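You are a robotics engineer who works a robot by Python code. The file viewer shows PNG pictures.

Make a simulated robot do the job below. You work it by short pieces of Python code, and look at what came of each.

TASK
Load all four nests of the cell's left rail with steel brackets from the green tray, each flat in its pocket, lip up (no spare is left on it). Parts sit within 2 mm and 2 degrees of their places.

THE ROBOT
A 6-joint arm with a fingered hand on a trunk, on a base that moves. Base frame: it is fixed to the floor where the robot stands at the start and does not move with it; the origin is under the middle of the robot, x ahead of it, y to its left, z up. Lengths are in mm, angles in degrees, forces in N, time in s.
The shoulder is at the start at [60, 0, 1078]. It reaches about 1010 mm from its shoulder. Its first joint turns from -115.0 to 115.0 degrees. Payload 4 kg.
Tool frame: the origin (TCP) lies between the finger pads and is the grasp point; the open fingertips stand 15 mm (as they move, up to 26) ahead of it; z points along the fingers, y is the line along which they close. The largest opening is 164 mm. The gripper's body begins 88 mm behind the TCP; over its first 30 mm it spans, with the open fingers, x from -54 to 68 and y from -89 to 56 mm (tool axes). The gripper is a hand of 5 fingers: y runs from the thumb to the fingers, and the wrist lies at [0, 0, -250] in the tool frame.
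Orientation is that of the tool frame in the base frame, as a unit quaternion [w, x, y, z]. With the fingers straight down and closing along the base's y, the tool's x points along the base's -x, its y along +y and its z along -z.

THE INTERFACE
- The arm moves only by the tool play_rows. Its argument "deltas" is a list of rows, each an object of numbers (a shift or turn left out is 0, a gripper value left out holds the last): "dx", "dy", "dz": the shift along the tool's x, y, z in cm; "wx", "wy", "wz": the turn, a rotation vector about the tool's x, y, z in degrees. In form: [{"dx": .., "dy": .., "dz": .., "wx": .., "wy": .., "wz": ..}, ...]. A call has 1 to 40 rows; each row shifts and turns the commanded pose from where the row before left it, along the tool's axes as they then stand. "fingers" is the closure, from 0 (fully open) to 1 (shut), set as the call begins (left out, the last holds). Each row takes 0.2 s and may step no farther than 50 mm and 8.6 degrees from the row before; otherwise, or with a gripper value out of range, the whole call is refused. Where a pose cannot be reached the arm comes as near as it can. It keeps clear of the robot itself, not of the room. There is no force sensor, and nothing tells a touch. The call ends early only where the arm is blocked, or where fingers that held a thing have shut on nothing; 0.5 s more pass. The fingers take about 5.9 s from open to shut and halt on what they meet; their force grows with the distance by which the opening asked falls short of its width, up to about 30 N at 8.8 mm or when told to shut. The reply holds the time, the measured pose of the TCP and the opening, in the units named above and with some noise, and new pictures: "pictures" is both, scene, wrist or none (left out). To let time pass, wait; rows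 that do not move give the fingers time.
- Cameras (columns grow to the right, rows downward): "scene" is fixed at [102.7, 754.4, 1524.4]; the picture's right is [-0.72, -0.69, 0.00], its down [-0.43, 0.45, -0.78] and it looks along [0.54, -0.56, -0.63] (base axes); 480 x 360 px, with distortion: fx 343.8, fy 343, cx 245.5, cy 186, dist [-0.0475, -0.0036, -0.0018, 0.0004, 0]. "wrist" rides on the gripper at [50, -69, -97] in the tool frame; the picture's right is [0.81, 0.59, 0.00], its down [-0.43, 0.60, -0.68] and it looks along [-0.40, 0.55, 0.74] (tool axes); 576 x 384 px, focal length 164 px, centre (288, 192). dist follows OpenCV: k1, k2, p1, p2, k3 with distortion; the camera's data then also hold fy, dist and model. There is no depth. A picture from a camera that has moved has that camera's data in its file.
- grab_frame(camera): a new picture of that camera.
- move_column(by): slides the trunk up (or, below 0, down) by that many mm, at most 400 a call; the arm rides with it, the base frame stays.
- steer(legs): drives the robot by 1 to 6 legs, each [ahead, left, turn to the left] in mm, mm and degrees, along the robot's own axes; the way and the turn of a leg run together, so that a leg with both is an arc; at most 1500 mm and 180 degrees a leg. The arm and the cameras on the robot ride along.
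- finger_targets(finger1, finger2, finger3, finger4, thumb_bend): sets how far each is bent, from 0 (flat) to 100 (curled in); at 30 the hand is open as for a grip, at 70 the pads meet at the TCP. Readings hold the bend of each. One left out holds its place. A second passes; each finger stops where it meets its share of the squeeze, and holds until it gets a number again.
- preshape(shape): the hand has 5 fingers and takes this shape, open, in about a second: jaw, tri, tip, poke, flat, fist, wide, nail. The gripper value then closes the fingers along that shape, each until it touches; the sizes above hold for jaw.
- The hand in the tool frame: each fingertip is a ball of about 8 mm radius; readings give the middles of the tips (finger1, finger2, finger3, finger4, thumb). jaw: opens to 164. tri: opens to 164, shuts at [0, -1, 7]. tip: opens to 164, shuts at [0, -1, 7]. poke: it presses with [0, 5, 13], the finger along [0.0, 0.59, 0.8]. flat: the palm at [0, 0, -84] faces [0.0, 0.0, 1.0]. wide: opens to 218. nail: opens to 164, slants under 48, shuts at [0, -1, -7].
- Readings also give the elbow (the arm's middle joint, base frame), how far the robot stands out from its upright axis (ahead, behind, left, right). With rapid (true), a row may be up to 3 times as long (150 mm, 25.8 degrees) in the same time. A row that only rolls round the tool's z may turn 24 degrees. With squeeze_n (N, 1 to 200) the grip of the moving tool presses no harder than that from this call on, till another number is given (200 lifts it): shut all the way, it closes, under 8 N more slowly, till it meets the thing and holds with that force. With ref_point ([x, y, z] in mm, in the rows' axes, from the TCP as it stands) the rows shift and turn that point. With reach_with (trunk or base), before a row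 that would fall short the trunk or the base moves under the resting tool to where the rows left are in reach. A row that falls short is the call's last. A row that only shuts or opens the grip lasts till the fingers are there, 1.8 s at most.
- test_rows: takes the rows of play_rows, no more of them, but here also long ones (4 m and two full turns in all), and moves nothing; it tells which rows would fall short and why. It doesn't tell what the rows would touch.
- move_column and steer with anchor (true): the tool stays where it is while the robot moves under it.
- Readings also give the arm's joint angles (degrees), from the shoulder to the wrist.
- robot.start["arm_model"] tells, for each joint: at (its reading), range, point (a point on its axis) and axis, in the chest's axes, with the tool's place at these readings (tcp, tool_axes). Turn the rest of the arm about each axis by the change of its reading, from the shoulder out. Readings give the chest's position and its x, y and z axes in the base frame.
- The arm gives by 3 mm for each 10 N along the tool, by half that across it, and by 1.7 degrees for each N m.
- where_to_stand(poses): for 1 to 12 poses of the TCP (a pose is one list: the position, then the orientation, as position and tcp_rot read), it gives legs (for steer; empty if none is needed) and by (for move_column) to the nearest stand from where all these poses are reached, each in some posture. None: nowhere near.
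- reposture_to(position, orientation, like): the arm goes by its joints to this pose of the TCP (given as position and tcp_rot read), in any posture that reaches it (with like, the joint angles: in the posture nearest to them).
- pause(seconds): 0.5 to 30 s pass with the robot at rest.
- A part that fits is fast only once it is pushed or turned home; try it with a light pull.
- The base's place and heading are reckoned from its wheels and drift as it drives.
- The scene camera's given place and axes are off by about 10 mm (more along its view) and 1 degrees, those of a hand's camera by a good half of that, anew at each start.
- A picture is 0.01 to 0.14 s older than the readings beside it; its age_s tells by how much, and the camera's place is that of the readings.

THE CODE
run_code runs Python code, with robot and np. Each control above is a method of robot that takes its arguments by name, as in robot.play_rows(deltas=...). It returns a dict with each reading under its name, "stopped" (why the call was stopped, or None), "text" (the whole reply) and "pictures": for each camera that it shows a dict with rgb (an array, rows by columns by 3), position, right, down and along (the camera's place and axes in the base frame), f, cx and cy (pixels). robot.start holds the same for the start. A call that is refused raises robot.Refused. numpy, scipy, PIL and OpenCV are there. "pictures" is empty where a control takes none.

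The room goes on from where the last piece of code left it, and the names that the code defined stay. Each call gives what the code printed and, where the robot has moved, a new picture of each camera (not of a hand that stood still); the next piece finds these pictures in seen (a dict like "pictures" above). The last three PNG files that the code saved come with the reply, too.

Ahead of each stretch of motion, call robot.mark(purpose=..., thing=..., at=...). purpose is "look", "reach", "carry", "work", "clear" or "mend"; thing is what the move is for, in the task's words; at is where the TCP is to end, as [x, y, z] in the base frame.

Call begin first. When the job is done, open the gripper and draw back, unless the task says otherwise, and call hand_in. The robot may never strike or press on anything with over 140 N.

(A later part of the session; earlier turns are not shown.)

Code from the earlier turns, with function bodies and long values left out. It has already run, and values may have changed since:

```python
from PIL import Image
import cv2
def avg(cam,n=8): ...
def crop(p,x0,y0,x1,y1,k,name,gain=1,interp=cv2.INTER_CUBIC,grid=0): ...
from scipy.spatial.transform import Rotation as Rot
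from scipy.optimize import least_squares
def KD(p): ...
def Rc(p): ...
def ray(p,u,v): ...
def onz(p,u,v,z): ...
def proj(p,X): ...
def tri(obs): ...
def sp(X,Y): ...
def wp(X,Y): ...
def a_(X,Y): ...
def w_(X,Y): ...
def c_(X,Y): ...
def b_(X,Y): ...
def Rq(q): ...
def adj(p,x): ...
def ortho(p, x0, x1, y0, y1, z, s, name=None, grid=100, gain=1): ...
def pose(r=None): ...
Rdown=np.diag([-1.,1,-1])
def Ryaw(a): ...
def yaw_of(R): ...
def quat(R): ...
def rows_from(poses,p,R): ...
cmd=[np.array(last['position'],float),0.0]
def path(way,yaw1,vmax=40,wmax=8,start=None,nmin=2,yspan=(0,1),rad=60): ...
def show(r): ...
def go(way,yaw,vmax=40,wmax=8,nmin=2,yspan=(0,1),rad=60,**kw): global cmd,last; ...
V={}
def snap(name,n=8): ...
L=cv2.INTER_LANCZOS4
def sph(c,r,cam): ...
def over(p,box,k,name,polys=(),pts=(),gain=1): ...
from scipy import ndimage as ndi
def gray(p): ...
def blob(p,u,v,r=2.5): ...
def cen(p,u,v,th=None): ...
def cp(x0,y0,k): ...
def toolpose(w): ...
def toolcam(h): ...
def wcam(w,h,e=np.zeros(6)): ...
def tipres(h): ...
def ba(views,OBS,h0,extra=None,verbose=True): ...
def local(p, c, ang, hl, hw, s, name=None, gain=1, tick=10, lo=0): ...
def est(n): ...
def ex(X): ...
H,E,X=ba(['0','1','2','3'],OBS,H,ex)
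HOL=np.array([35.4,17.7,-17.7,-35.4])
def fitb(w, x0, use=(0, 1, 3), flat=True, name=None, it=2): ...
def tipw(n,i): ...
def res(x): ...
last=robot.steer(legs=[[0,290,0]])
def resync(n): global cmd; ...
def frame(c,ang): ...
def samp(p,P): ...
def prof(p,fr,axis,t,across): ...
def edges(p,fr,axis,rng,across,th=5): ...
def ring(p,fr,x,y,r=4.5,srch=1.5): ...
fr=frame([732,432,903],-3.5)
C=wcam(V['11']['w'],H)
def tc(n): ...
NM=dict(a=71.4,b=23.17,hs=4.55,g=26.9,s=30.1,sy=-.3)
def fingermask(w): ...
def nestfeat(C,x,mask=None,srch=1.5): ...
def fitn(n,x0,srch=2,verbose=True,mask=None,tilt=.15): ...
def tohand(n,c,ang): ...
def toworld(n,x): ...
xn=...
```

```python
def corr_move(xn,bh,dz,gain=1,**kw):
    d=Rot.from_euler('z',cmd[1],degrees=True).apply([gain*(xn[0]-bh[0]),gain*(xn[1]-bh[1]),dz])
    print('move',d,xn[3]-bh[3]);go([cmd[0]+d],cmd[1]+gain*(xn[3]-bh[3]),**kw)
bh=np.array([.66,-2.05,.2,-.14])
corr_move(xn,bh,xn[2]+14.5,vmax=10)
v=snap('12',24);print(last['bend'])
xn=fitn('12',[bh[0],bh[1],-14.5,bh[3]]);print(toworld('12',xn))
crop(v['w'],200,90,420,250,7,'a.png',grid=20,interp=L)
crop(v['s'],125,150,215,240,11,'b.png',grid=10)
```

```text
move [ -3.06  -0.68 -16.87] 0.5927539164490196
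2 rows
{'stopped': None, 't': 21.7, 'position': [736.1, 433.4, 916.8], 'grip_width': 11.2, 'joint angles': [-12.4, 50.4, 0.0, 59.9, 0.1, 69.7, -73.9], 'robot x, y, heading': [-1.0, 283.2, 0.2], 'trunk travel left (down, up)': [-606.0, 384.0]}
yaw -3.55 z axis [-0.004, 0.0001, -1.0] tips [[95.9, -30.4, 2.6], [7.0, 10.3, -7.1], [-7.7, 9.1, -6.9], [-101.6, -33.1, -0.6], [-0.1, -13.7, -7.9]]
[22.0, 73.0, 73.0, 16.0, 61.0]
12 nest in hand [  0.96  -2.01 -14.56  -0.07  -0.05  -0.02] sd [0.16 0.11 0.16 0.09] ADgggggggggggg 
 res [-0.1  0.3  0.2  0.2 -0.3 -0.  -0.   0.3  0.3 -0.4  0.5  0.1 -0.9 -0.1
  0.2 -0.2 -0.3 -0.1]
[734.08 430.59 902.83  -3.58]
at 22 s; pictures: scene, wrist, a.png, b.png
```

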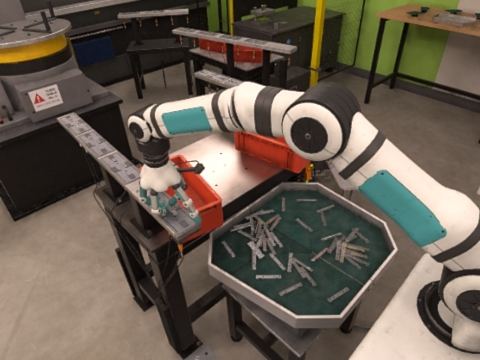

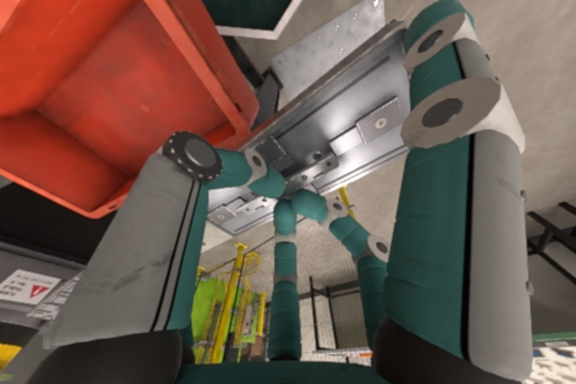

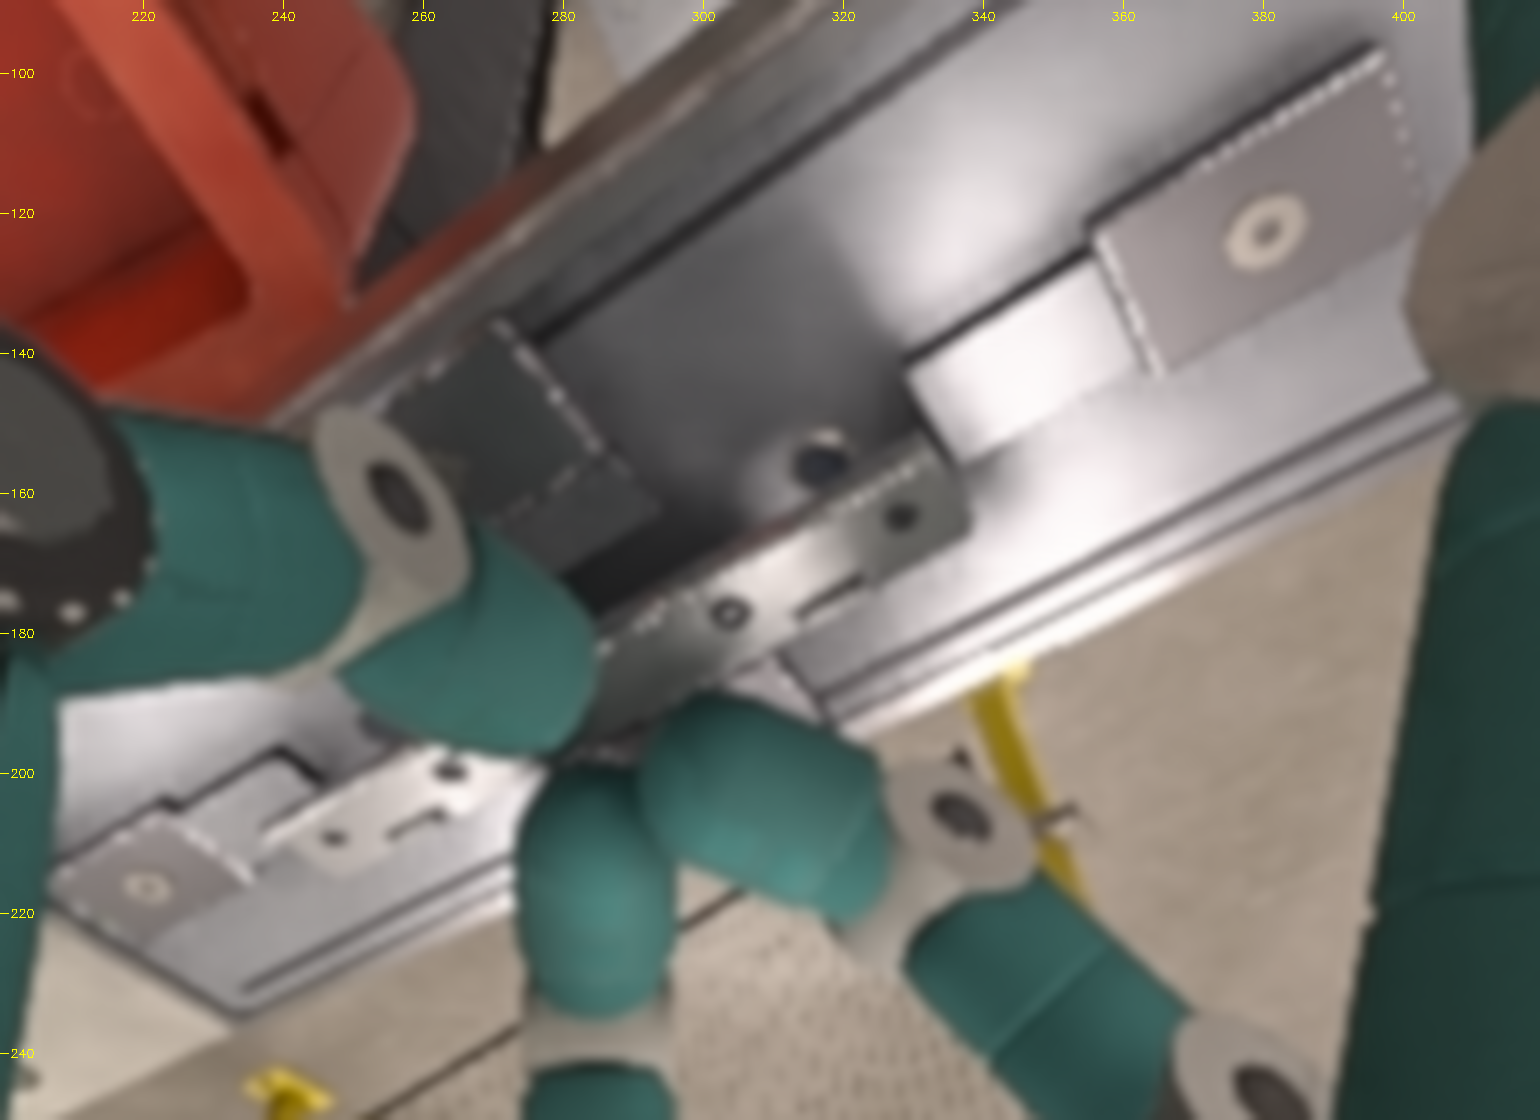

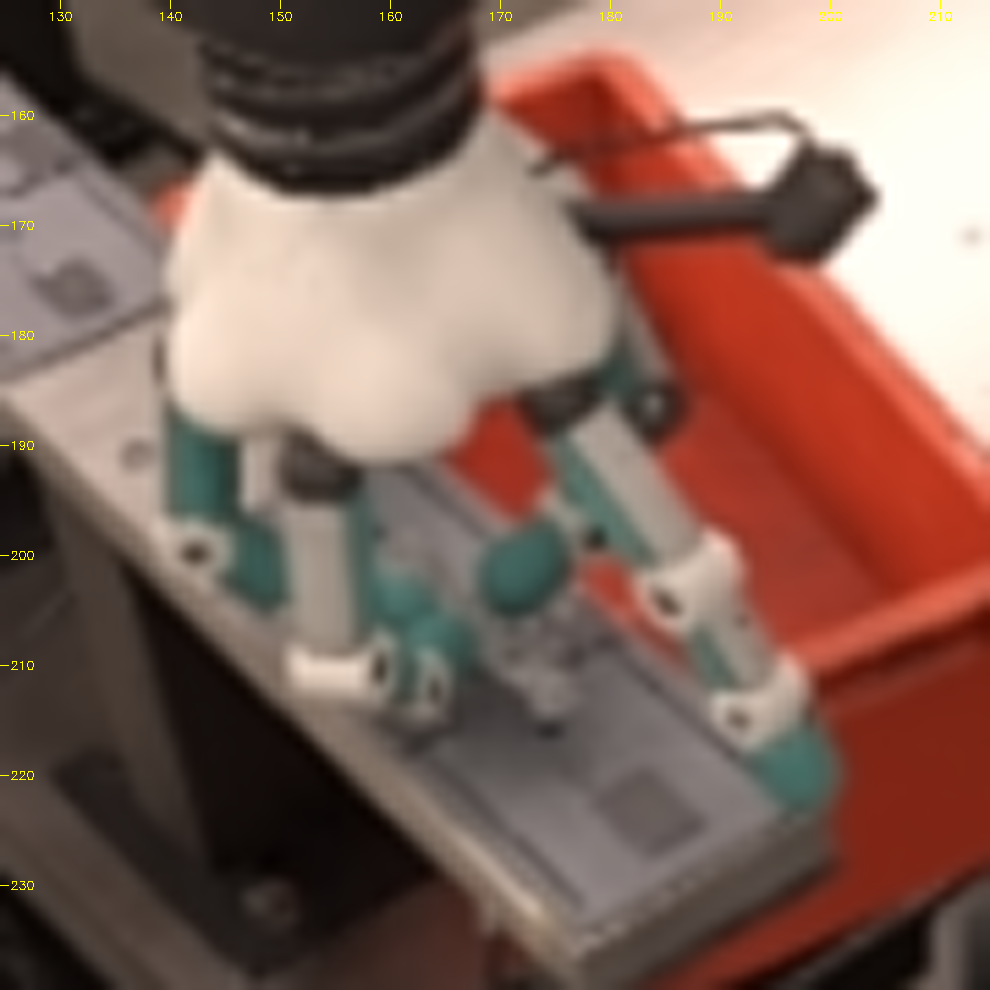

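```python
last=robot.finger_targets(finger1=0,finger4=0);print(last['text'])
v=snap('13',24)
xn=fitn('13',xn);print(toworld('13',xn))
crop(v['w'],200,90,420,250,7,'a.png',grid=20,interp=L)
Image.fromarray(np.vstack([local(tc(n),[bh[0],bh[1],.2],0,50,10,.07,tick=5) for n in('8','12','13')])).save('b.png')
```

```text
t: 22.6
position: [736.1, 433.5, 917.0]
tcp_rot: [-0.002, 0.031, 1.0, 0.0]
grip_width: 84.5
shape: fingers
bend: [20.0, 73.0, 73.0, 16.0, 61.0]
fingertips: [[96.9, -31.8, 1.3], [8.1, 11.4, -7.2], [-7.6, 10.6, -6.7], [-101.6, -33.1, -0.6], [-0.1, -11.9, -8.2]]
joint angles: [-12.4, 50.4, 0.0, 59.9, 0.1, 69.7, -73.9]
elbow: [351.6, 347.6, 1272.7]
trunk travel left (down, up): [-606.0, 384.0]
robot x, y, heading: [-1.0, 283.2, 0.2]
stands out: [847.0, 308.0, 308.0, 308.0]
chest position: [3.5, 282.4, 1077.2]
chest axes: [[1.0, 0.003, -0.0022], [-0.003, 1.0, -0.0014], [0.0022, 0.0014, 1.0]]
13 nest in hand [  0.96  -1.92 -14.92  -0.05  -0.03  -0.01] sd [0.16 0.1  0.15 0.09] ADgggggggggggg 
 res [-0.1  0.4  0.1 -0.1 -0.4 -0.  -0.   0.3  0.3 -0.2  0.4  0.1 -0.9  0.
  0.   0.  -0.2 -0.1]
[734.11 430.65 902.67  -3.57]
at 23 s; pictures: scene, wrist, a.png, b.png
```

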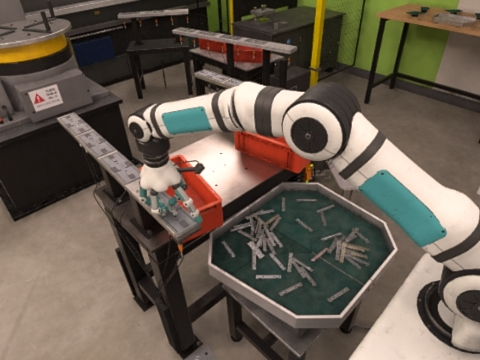

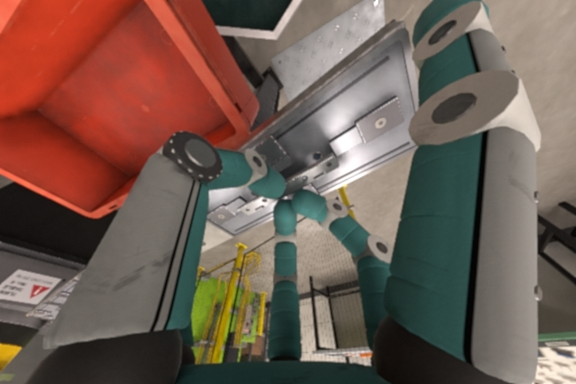

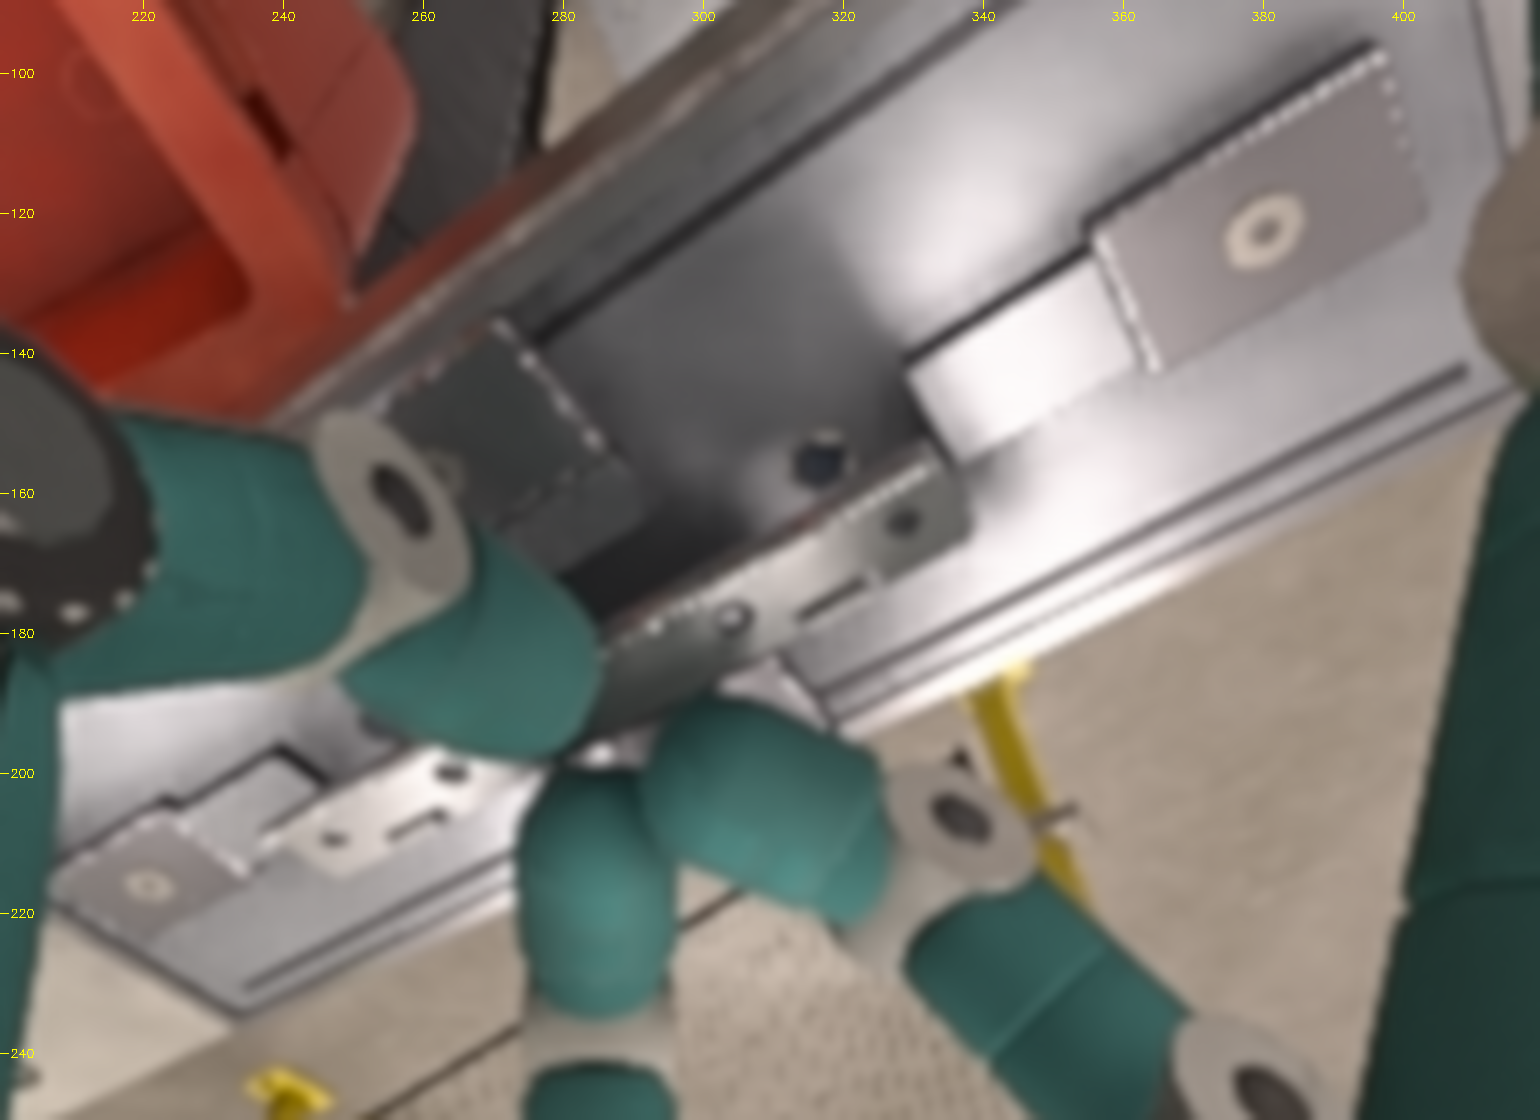

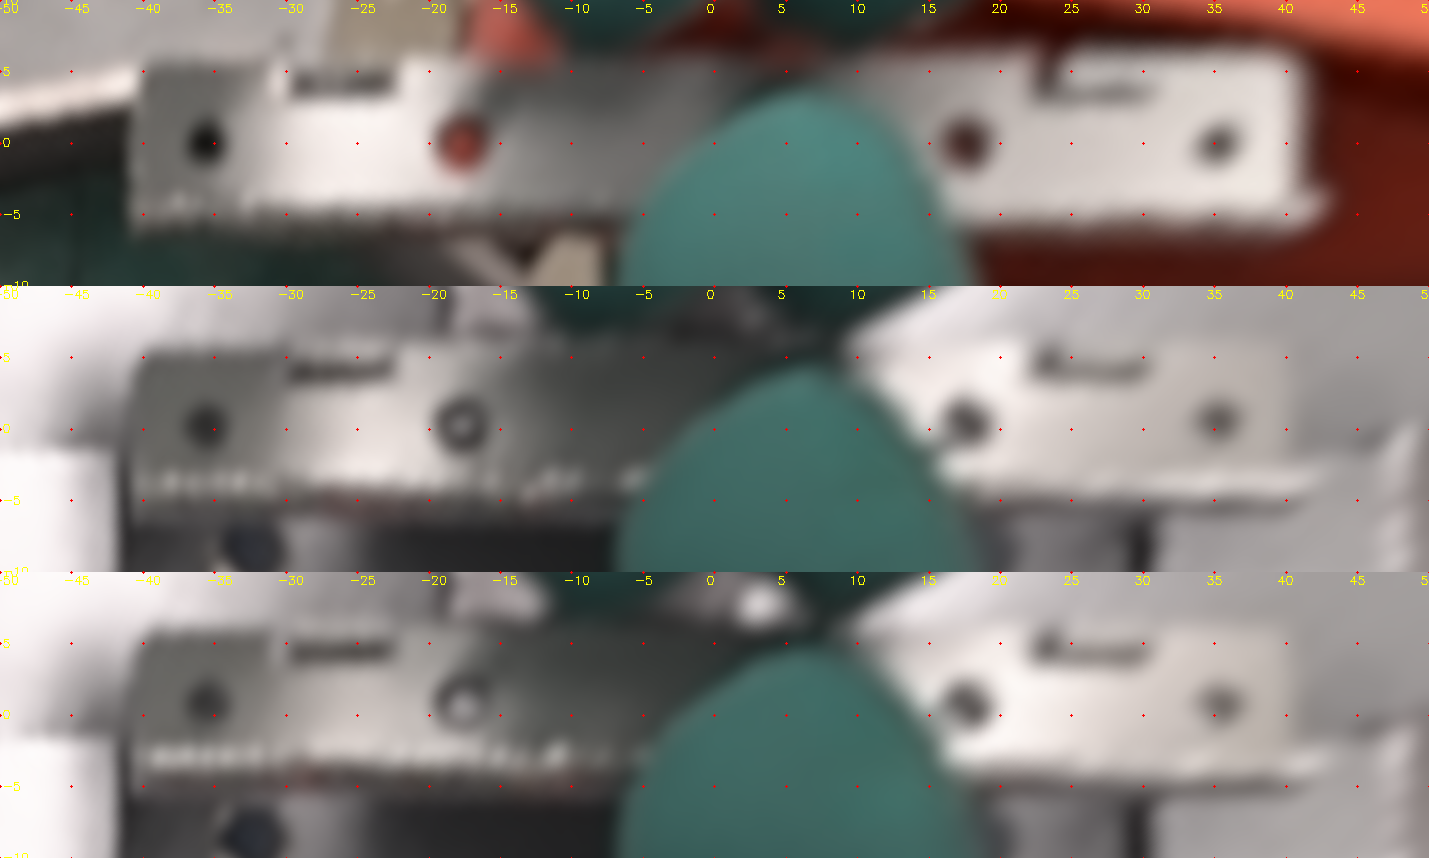

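```python
last=robot.pause(seconds=1);print(last['text'])
v=snap('14',24)
xn=fitn('14',xn);print(toworld('14',xn))
Image.fromarray(np.vstack([local(tc(n),[bh[0],bh[1],.2],0,50,10,.07,tick=5) for n in('12','13','14')])).save('b.png')
```

```text
t: 23.6
position: [736.0, 433.5, 917.0]
tcp_rot: [-0.002, 0.031, 1.0, 0.0]
grip_width: 85.7
shape: fingers
bend: [19.0, 73.0, 73.0, 16.0, 61.0]
fingertips: [[99.2, -31.6, -0.4], [8.1, 11.4, -7.2], [-7.6, 10.6, -6.7], [-101.6, -33.1, -0.6], [-0.1, -11.9, -8.2]]
joint angles: [-12.4, 50.4, 0.0, 59.9, 0.1, 69.7, -73.9]
elbow: [351.6, 347.6, 1272.7]
trunk travel left (down, up): [-606.0, 384.0]
robot x, y, heading: [-1.0, 283.2, 0.2]
stands out: [847.0, 308.0, 308.0, 308.0]
chest position: [3.5, 282.4, 1077.2]
chest axes: [[1.0, 0.003, -0.0022], [-0.003, 1.0, -0.0014], [0.0022, 0.0014, 1.0]]
14 nest in hand [  0.97  -1.93 -14.87  -0.02  -0.02   0.  ] sd [0.16 0.1  0.16 0.09] ADgggggggggggg 
 res [-0.   0.5  0.1 -0.1 -0.4 -0.1  0.2  0.2  0.1 -0.2  0.4  0.1 -0.9  0.3
 -0.1 -0.1 -0.1  0. ]
[734.01 430.64 902.72  -3.55]
at 24 s; pictures: scene, wrist, b.png
```

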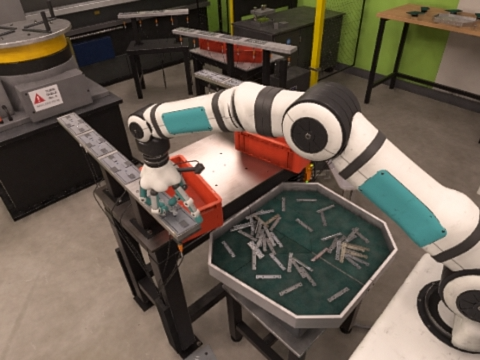

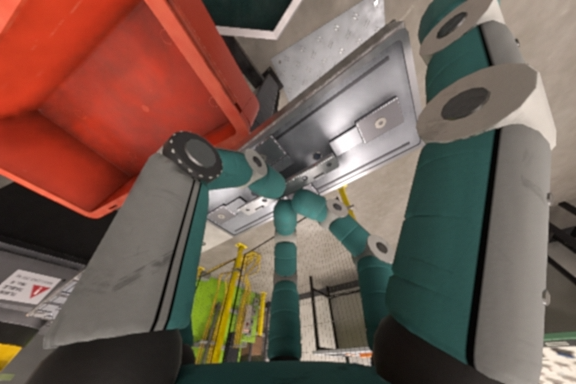

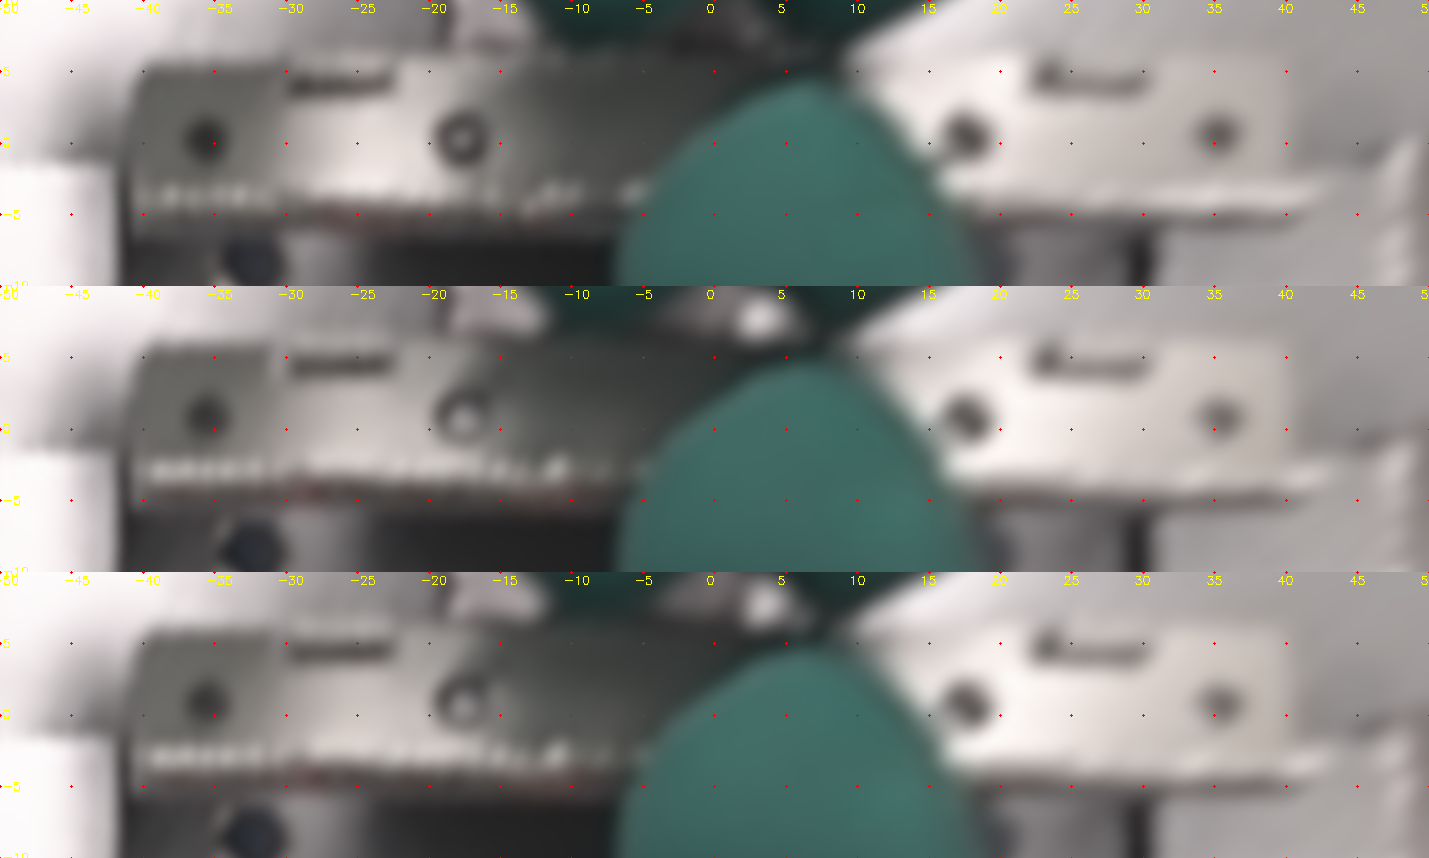

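```python
bh=np.array([.66,-1.45,.4,-.14])
corr_move(xn,bh,-5,vmax=3,squeeze_n=9)
print(last['shape'],last['bend'])
v=snap('15',24)
xn=fitn('15',[bh[0],bh[1],-10,bh[3]]);print(toworld('15',xn))
Image.fromarray(np.vstack([local(tc(n),[.66,-2.05,.2],0,50,10,.07,tick=5) for n in('12','14','15')])).save('b.png')
```

```text
move [ 0.28 -0.49 -5.  ] 0.11685671427954741
2 rows
{'stopped': None, 't': 24.4, 'position': [736.0, 432.9, 911.4], 'grip_width': 92.2, 'joint angles': [-12.3, 50.8, 0.0, 59.9, 0.1, 69.3, -74.0], 'robot x, y, heading': [-1.0, 283.2, 0.2], 'trunk travel left (down, up)': [-606.0, 384.0]}
yaw -3.55 z axis [-0.004, 0.0001, -1.0] tips [[104.9, -33.7, -4.8], [8.1, 11.4, -7.2], [-7.6, 10.6, -6.7], [-97.0, -31.9, 1.8], [-0.1, -11.9, -8.2]]
fingers [13.0, 73.0, 73.0, 19.0, 61.0]
15 nest in hand [ 0.22 -0.88 -9.77 -0.02 -0.04 -0.02] sd [0.15 0.11 0.15 0.1 ] ADgggggggggggg 
 res [-0.1  0.6  0.1 -0.3 -0.7 -0.   0.3  0.3  0.2 -0.8  0.5  0.5 -0.9 -0.4
 -0.1  0.5 -0.2 -0.1]
[733.8  430.05 900.91  -3.54]
at 24 s; pictures: scene, wrist, b.png
```

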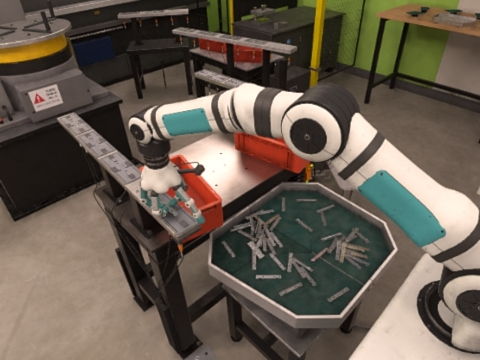

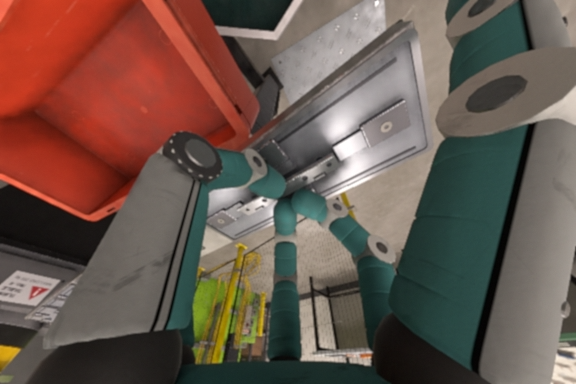

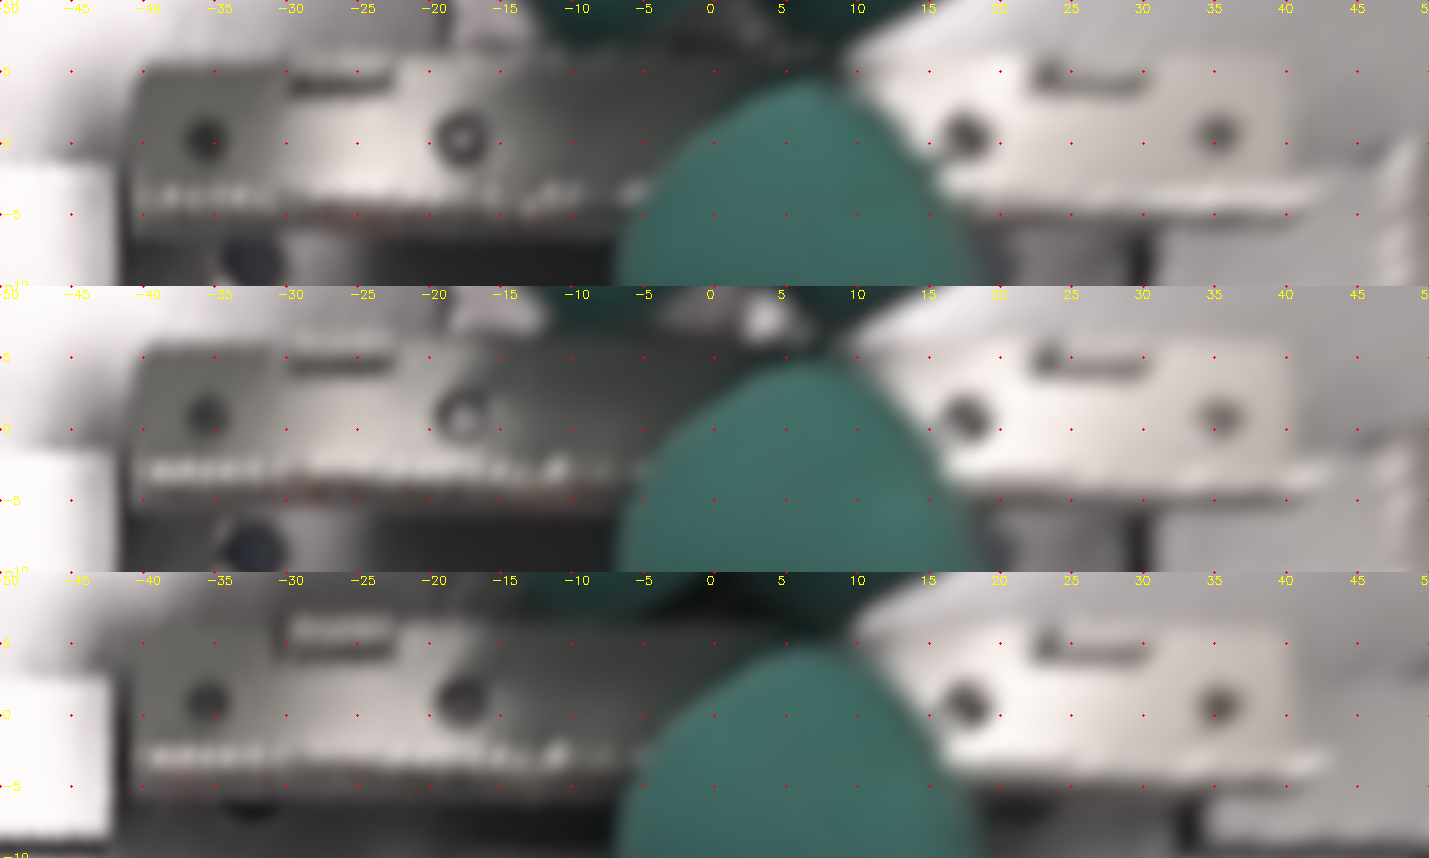

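```python
last=robot.finger_targets(finger4=0);print(last['text'])
v=snap('16',24)
xn=fitn('16',xn);print(toworld('16',xn))
Image.fromarray(np.vstack([local(tc(n),[.66,-2.05,.2],0,50,10,.07,tick=5) for n in('14','15','16')])).save('b.png')
```

```text
t: 25.3
position: [736.2, 433.0, 911.7]
tcp_rot: [-0.001, 0.031, 1.0, -0.001]
grip_width: 97.7
shape: fingers
bend: [8.0, 73.0, 73.0, 21.0, 61.0]
fingertips: [[110.8, -35.5, -9.0], [8.1, 11.4, -7.2], [-7.6, 10.6, -6.7], [-94.7, -30.7, 3.6], [-0.1, -11.9, -8.2]]
joint angles: [-12.3, 50.8, 0.0, 60.0, 0.0, 69.2, -73.9]
elbow: [349.5, 345.6, 1269.6]
trunk travel left (down, up): [-606.0, 384.0]
robot x, y, heading: [-1.0, 283.2, 0.2]
stands out: [842.0, 308.0, 308.0, 308.0]
chest position: [3.5, 282.4, 1077.2]
chest axes: [[1.0, 0.003, -0.0023], [-0.003, 1.0, -0.0014], [0.0023, 0.0014, 1.0]]
16 nest in hand [-0.05 -1.02 -9.97 -0.08 -0.05  0.04] sd [0.16 0.11 0.16 0.11] ADgggggggggggg 
 res [-0.1  0.3  0.1  1.1 -0.8 -0.1  0.2  0.2  0.3 -0.1  0.3  0.4 -0.9 -0.3
  0.1 -0.5 -0.3  0.3]
[733.77 430.   900.96  -3.58]
at 25 s; pictures: scene, wrist, b.png
```

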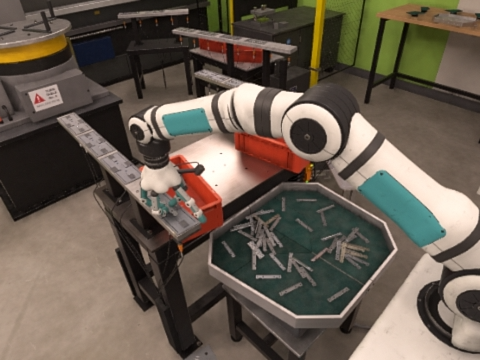

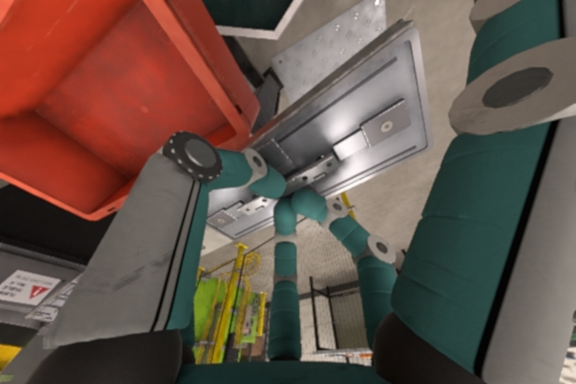

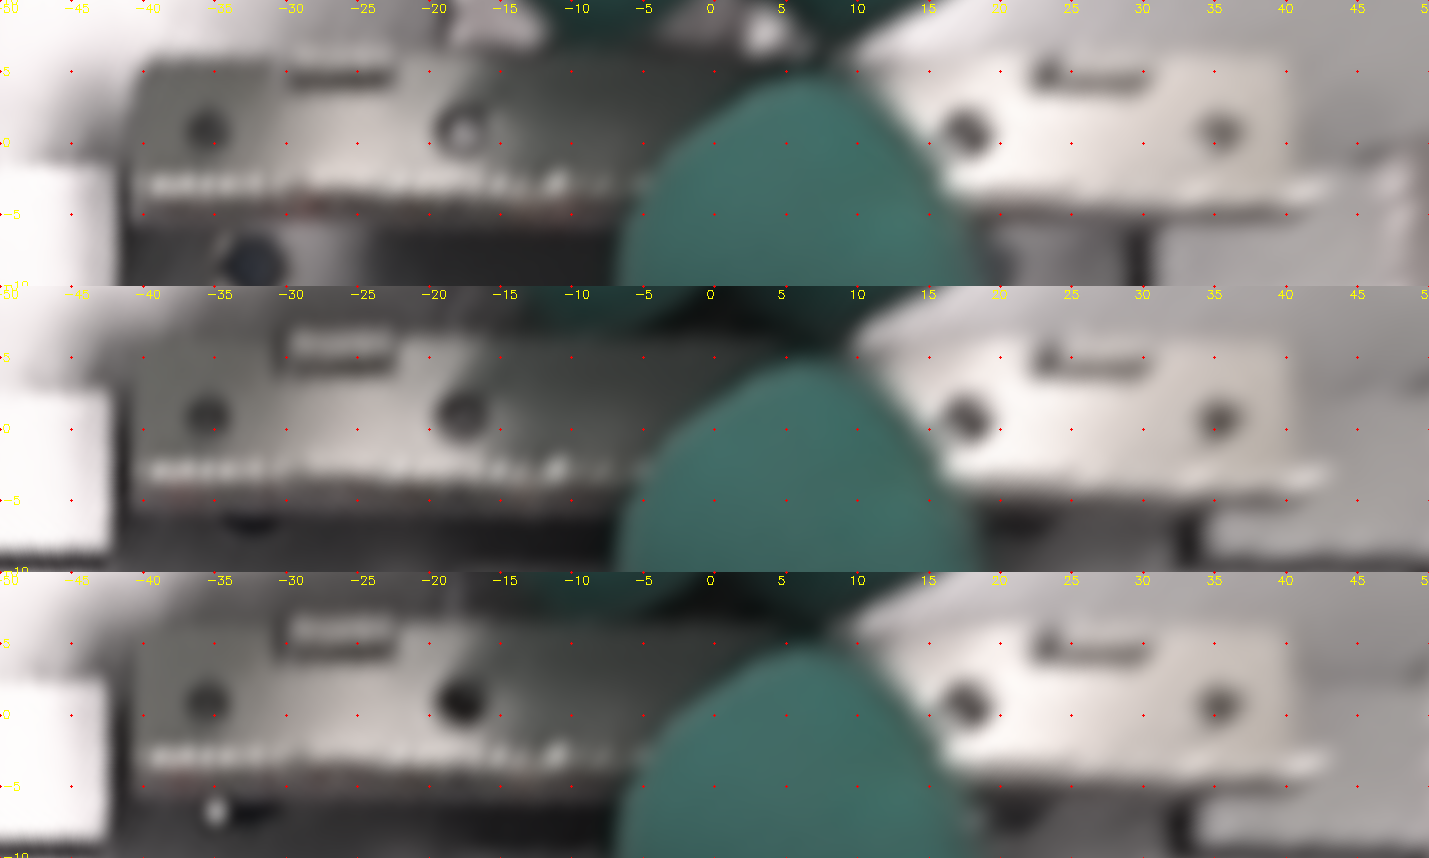

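```python
r=robot.test_rows(deltas=[{}]);print(r)
crop(V['16']['s'],115,150,215,240,10,'a.png',grid=10)
crop(V['16']['w'],0,0,576,384,2,'b.png',grid=20)
```

```text
{'stopped': None, 'text': 'every row is in reach\nfingertips at the last pose, as now bent (base frame): [[623.0, 403.0, 920.0], [727.0, 444.0, 918.0], [743.0, 444.0, 918.0], [828.0, 396.0, 908.0], [734.0, 420.0, 919.0]]', 'every row is in reach': '', 'fingertips at the last pose, as now bent (base frame)': [[623.0, 403.0, 920.0], [727.0, 444.0, 918.0], [743.0, 444.0, 918.0], [828.0, 396.0, 908.0], [734.0, 420.0, 919.0]], 'pictures': {}}
at 25 s; pictures: scene, wrist, a.png, b.png
```

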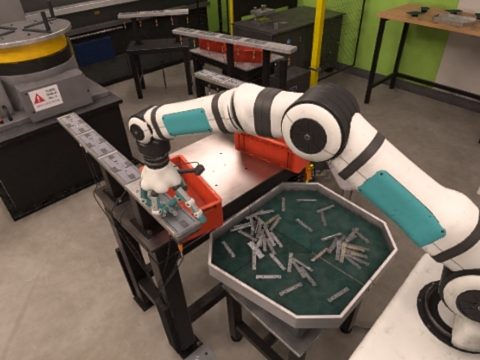

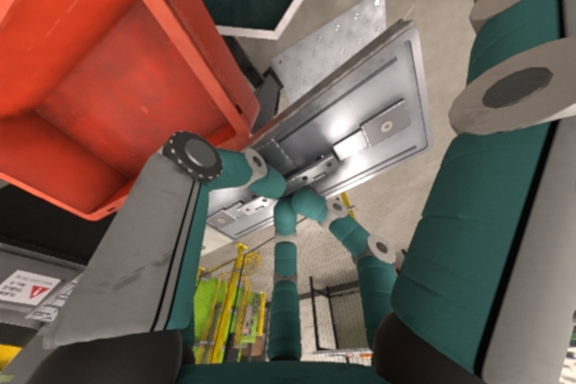

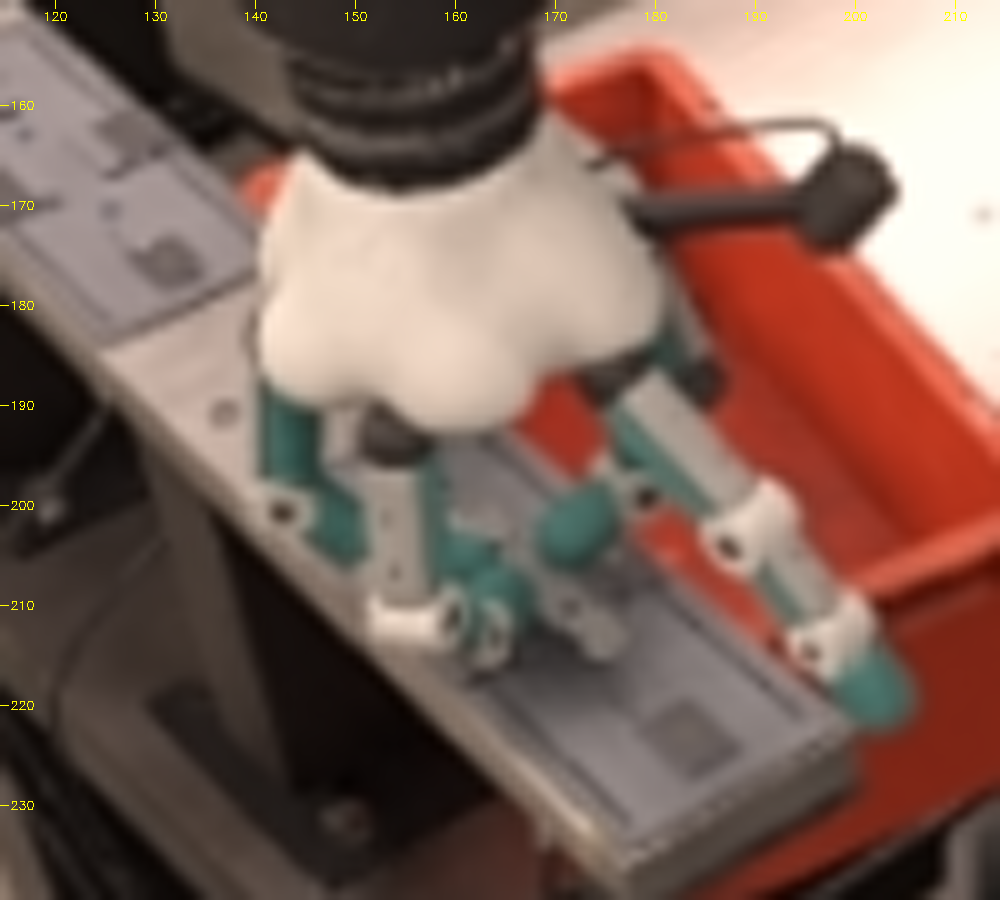

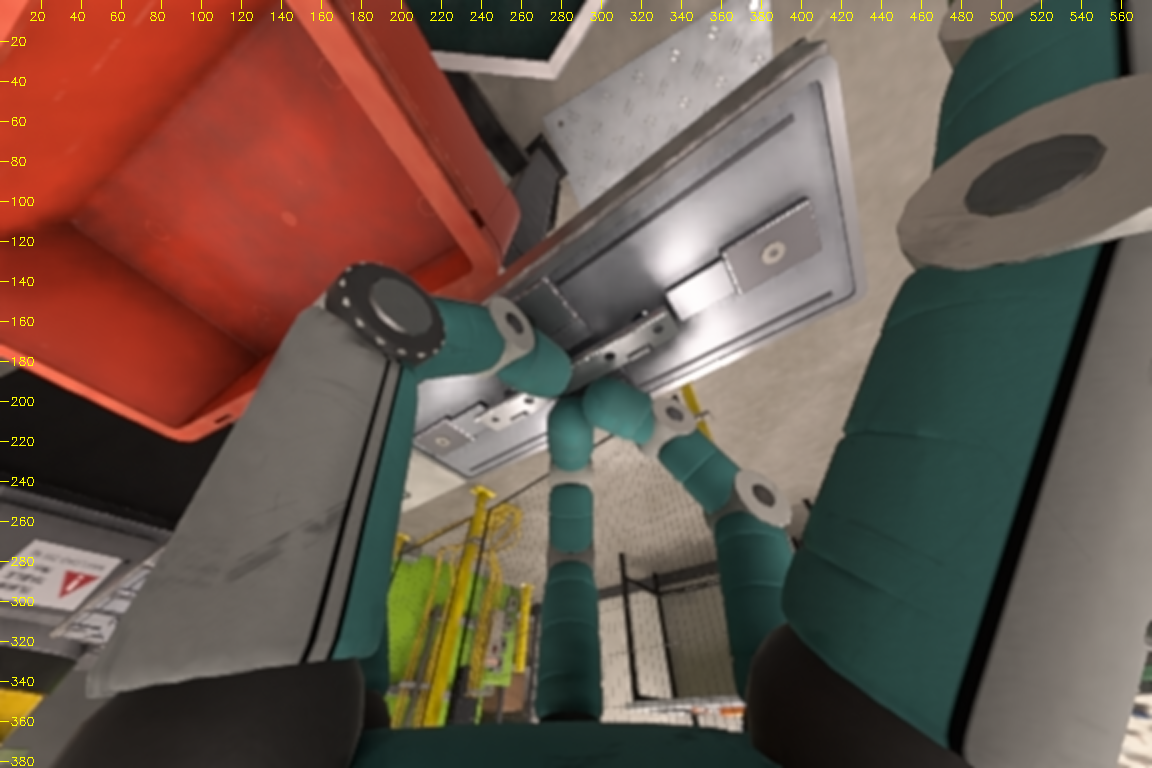

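```python
corr_move(xn,bh,-3.5,gain=.7,vmax=2)
print(last['shape'],last['bend'])
v=snap('17',24)
xn=fitn('17',[bh[0],bh[1],-7,bh[3]],tilt=.5);print(toworld('17',xn))
Image.fromarray(np.vstack([local(tc(n),[.66,-2.05,.2],0,50,10,.07,tick=5) for n in('16','17')])).save('b.png')
```

```text
move [-0.48  0.33 -3.5 ] 0.06490594020411498
2 rows
{'stopped': None, 't': 26.2, 'position': [737.0, 434.0, 907.6], 'grip_width': 99.1, 'joint angles': [-12.4, 51.0, 0.0, 60.2, 0.0, 68.8, -73.9], 'robot x, y, heading': [-1.0, 283.2, 0.2], 'trunk travel left (down, up)': [-606.0, 384.0]}
yaw -3.55 z axis [-0.0021, -0.0019, -1.0] tips [[112.4, -36.5, -10.9], [8.1, 11.4, -7.2], [-7.6, 10.6, -6.7], [-99.0, -32.9, -0.2], [-0.1, -11.9, -8.2]]
fingers [0.0, 73.0, 73.0, 19.0, 61.0]
17 nest in hand [ 1.01 -1.59 -6.37  0.12  0.04  0.16] sd [1.13 0.38 0.61 0.25] Dgggggggggggg 
 res [ 0.  -0.1 -0.4 -0.1  0.3  0.3 -0.  -0.3  0.8  0.6 -1.2 -0.4  0.1  0.2
  0.1  0.3]
[734.77 430.96 901.01  -3.52]
at 26 s; pictures: scene, wrist, b.png
```

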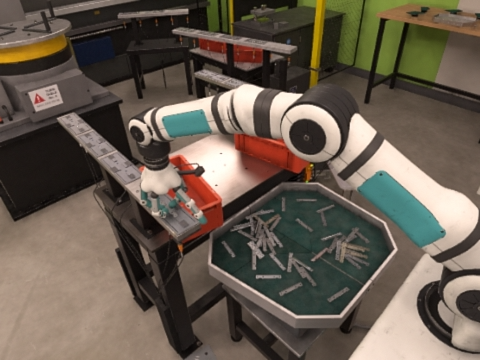

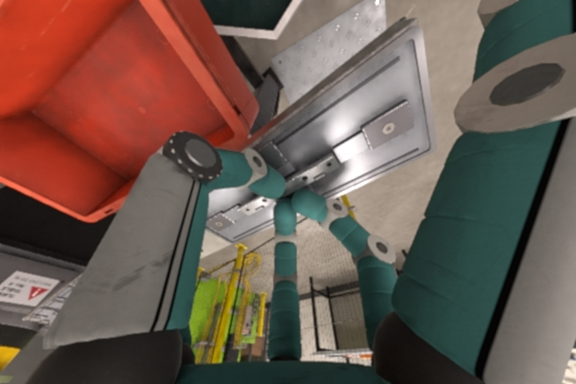

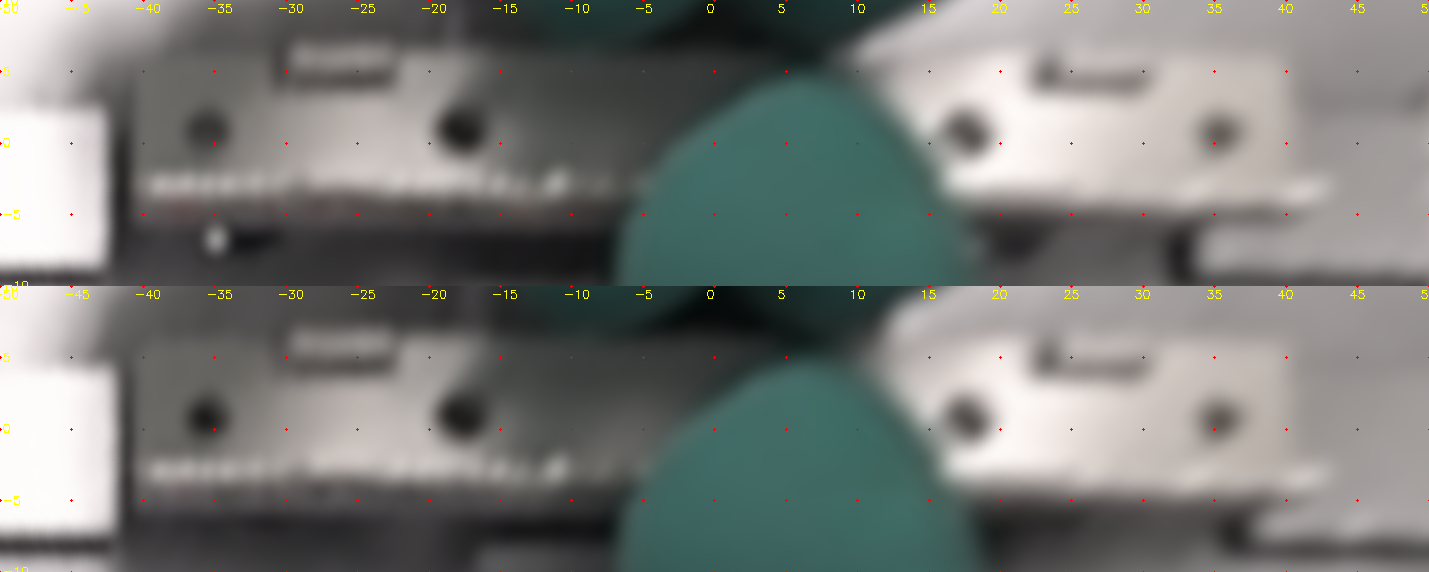

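```python
_nf=nestfeat
XE=[('e',-41.45,0,2.9,(-4,2),-1),('e',-84.6,-26.9,0,(-27.1,-26.7),-1),('e',-84.6,26.9,0,(26.7,27.1),-1),('e',84.4,26.9,0,(26.7,27.1),1)]
def nestfeat(C,x,mask=None,srch=1.5):
    mask=fingermask(C) if mask is None else mask
    out=_nf(C,x,mask,srch)
    for nm,xx,yy,zz,ac,sg in XE:
        fr=frame([x[0],x[1],x[2]+zz],x[3]);u,v_=np.round(proj(C,fr[0]+fr[1]@[xx-3,yy,0])[0]).astype(int)
        if not(2<u<573 and 2<v_<381) or mask[v_,u]:continue
        es=[e for e in edges(C,fr,0,(xx-srch-.3,xx+srch+.3),ac,10) if e[1]*sg>0]
        if es:
            e=max(es,key=lambda e:abs(e[1]));out.append(('e',np.array([xx,yy,zz]),proj(C,fr[0]+fr[1]@[e[0],yy,0])[0],.2 if xx<0 else .4))
    return out
def fitn(n,x0,srch=2,verbose=True,mask=None,tilt=.2):
    C=tc(n);x=np.array(x0,float)[:4]
    for it in range(2):
        Fs=nestfeat(C,x,mask,srch=srch if it==0 else 1)
        def f(x):
            c,R=frame(x[:3],x[3]);R=R@Rot.from_rotvec(np.radians([x[4],x[5],0])).as_matrix();o=[]
            for nm,q,uv,s in Fs:
                O,d=ray(C,*uv);O=R.T@(O-c);d=R.T@d;e=(O+d*(q[2]-O[2])/d[2]-q)/s
                o+=[e[1]] if nm=='g' else [e[0]] if nm=='e' else list(e[:2])
            return np.r_[o,x[4:]/tilt]
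        s=least_squares(f,np.r_[x,0,0],loss='soft_l1');x=s.x[:4]
    if verbose: print(n,'nest in hand',s.x,'sd',np.sqrt(np.diag(np.linalg.pinv(s.jac.T@s.jac)))[:4],''.join(k[0] for k in Fs),'\n res',' '.join('%.1f'%a for a in s.fun))
    return x
fitn('11',[-2.3,-2.9,-31.4,.45]);fitn('14',[1,-1.9,-14.9,0]);fitn('16',[0,-1,-10,0]);xn=fitn('17',xn)
def holes(n,b,show=True):
    C=tc(n);fr=frame(b[:3],b[3]);o=[ring(C,fr,s,0,2.9 if abs(s)>20 else 3.2,1) for s in(-35.4,-17.7,17.7,35.4)]
    P=np.array([k[0] for k in o]);print(n,'holes',P.ravel(),np.array([k[1] for k in o]))
    uv=proj(C,fr[0]+np.c_[P,np.zeros(4)]@fr[1].T);sg=np.array([.05+.5*k[1] for k in o])*[1,1,2,1]
    def f(x):
        c,R=frame(x[:3],x[3]);return ((proj(C,c+np.outer(-HOL,R[:,0]))-uv)/sg[:,None]).ravel()
    s=least_squares(f,b,loss='soft_l1');print('  bracket in hand',s.x,np.round(s.fun,1));return s.x
for n in('5','7','8','12','15','16','17'):holes(n,bh if n!='5' else [0,-1.2,1.8,0])
```

```text
11 nest in hand [ -2.33  -2.95 -31.36   0.45   0.    -0.1 ] sd [0.09 0.11 0.17 0.11] ADBsggggggggeee 
 res -0.0 0.5 0.1 0.2 -0.9 -0.9 0.1 1.1 0.0 -0.0 -0.1 -0.1 -0.2 -0.3 -0.4 0.2 0.0 0.2 0.1 0.0 -0.5
14 nest in hand [  1.01  -1.93 -14.88  -0.05  -0.01  -0.02] sd [0.11 0.1  0.15 0.09] ADggggggggggggeee 
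 res -0.4 0.5 -0.3 -0.0 -0.6 0.1 0.1 0.4 0.0 -0.1 0.2 0.1 -0.9 0.3 -0.1 -0.1 0.2 0.2 0.6 -0.1 -0.1
16 nest in hand [ 0.02 -1.05 -9.92 -0.08 -0.06  0.05] sd [0.14 0.12 0.18 0.11] ADggggggggggggee 
 res -0.4 0.3 -0.3 1.1 -0.9 -0.2 0.2 0.5 0.2 -0.1 0.3 0.4 -0.9 -0.3 0.1 -0.5 0.4 0.8 -0.3 0.2
17 nest in hand [ 0.58 -1.74 -6.21 -0.04  0.   -0.02] sd [0.2  0.13 0.21 0.11] Dggggggggggggee 
 res -0.3 0.2 -0.9 -0.2 0.4 0.4 0.4 -0.4 0.9 0.5 -1.2 -0.4 -0.1 0.2 -0.1 0.9 0.0 -0.1
5 holes [-35.31   0.05 -17.69   0.07  17.61   0.03  35.27  -0.06] [0.18 0.09 0.07 0.09]
  bracket in hand [ 0.11 -1.    1.55 -0.11] [ 0.4  0.2 -0.3 -0.1 -0.3 -0.2  0.2  0.1]
7 holes [-35.42  -0.33 -17.84  -0.25  17.89  -0.21  35.4   -0.31] [0.27 0.17 0.15 0.1 ]
  bracket in hand [ 0.56 -1.82  0.52 -0.16] [ 0.7 -0.  -0.9  0.2  0.5 -0.7  0.   0.1]
8 holes [-35.52  -0.87 -17.92  -0.72  17.63  -0.74  35.08  -0.77] [0.19 0.25 0.08 0.14]
  bracket in hand [ 0.55 -2.13  0.24 -0.07] [ 0.3  0.2 -0.8 -0.3  0.8 -0.6 -0.2  0.4]
12 holes [-35.56  -0.66 -17.78  -0.52  17.68  -0.18  35.09  -0.06] [0.13 0.26 0.23 0.08]
  bracket in hand [ 0.54 -1.69  0.23  0.36] [-0.3  0.1  0.7 -0.4  0.6 -0.4 -0.2  0.2]
15 holes [-35.41   0.05 -17.94   0.12  17.79  -0.    35.12  -0.06] [0.16 0.21 0.23 0.11]
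  bracket in hand [ 0.66 -1.24  0.11 -0.24] [ 0.5  0.  -1.5  0.1  0.9 -0.6  0.   0.1]
16 holes [-35.42   0.03 -17.96  -0.04  17.77   0.01  35.14  -0.02] [0.17 0.14 0.23 0.11]
  bracket in hand [ 0.61 -1.29  0.16 -0.18] [ 0.6 -0.5 -1.1  1.1  0.8 -0.6  0.  -0.1]
17 holes [-35.56  -0.14 -17.97  -0.02  17.75   0.    35.12  -0.06] [0.11 0.15 0.22 0.11]
  bracket in hand [ 0.5  -1.45  0.29 -0.09] [ 0.5  0.2 -1.2 -0.2  0.8 -0.7  0.   0.2]
at 26 s; pictures: none, as the robot has not moved
```

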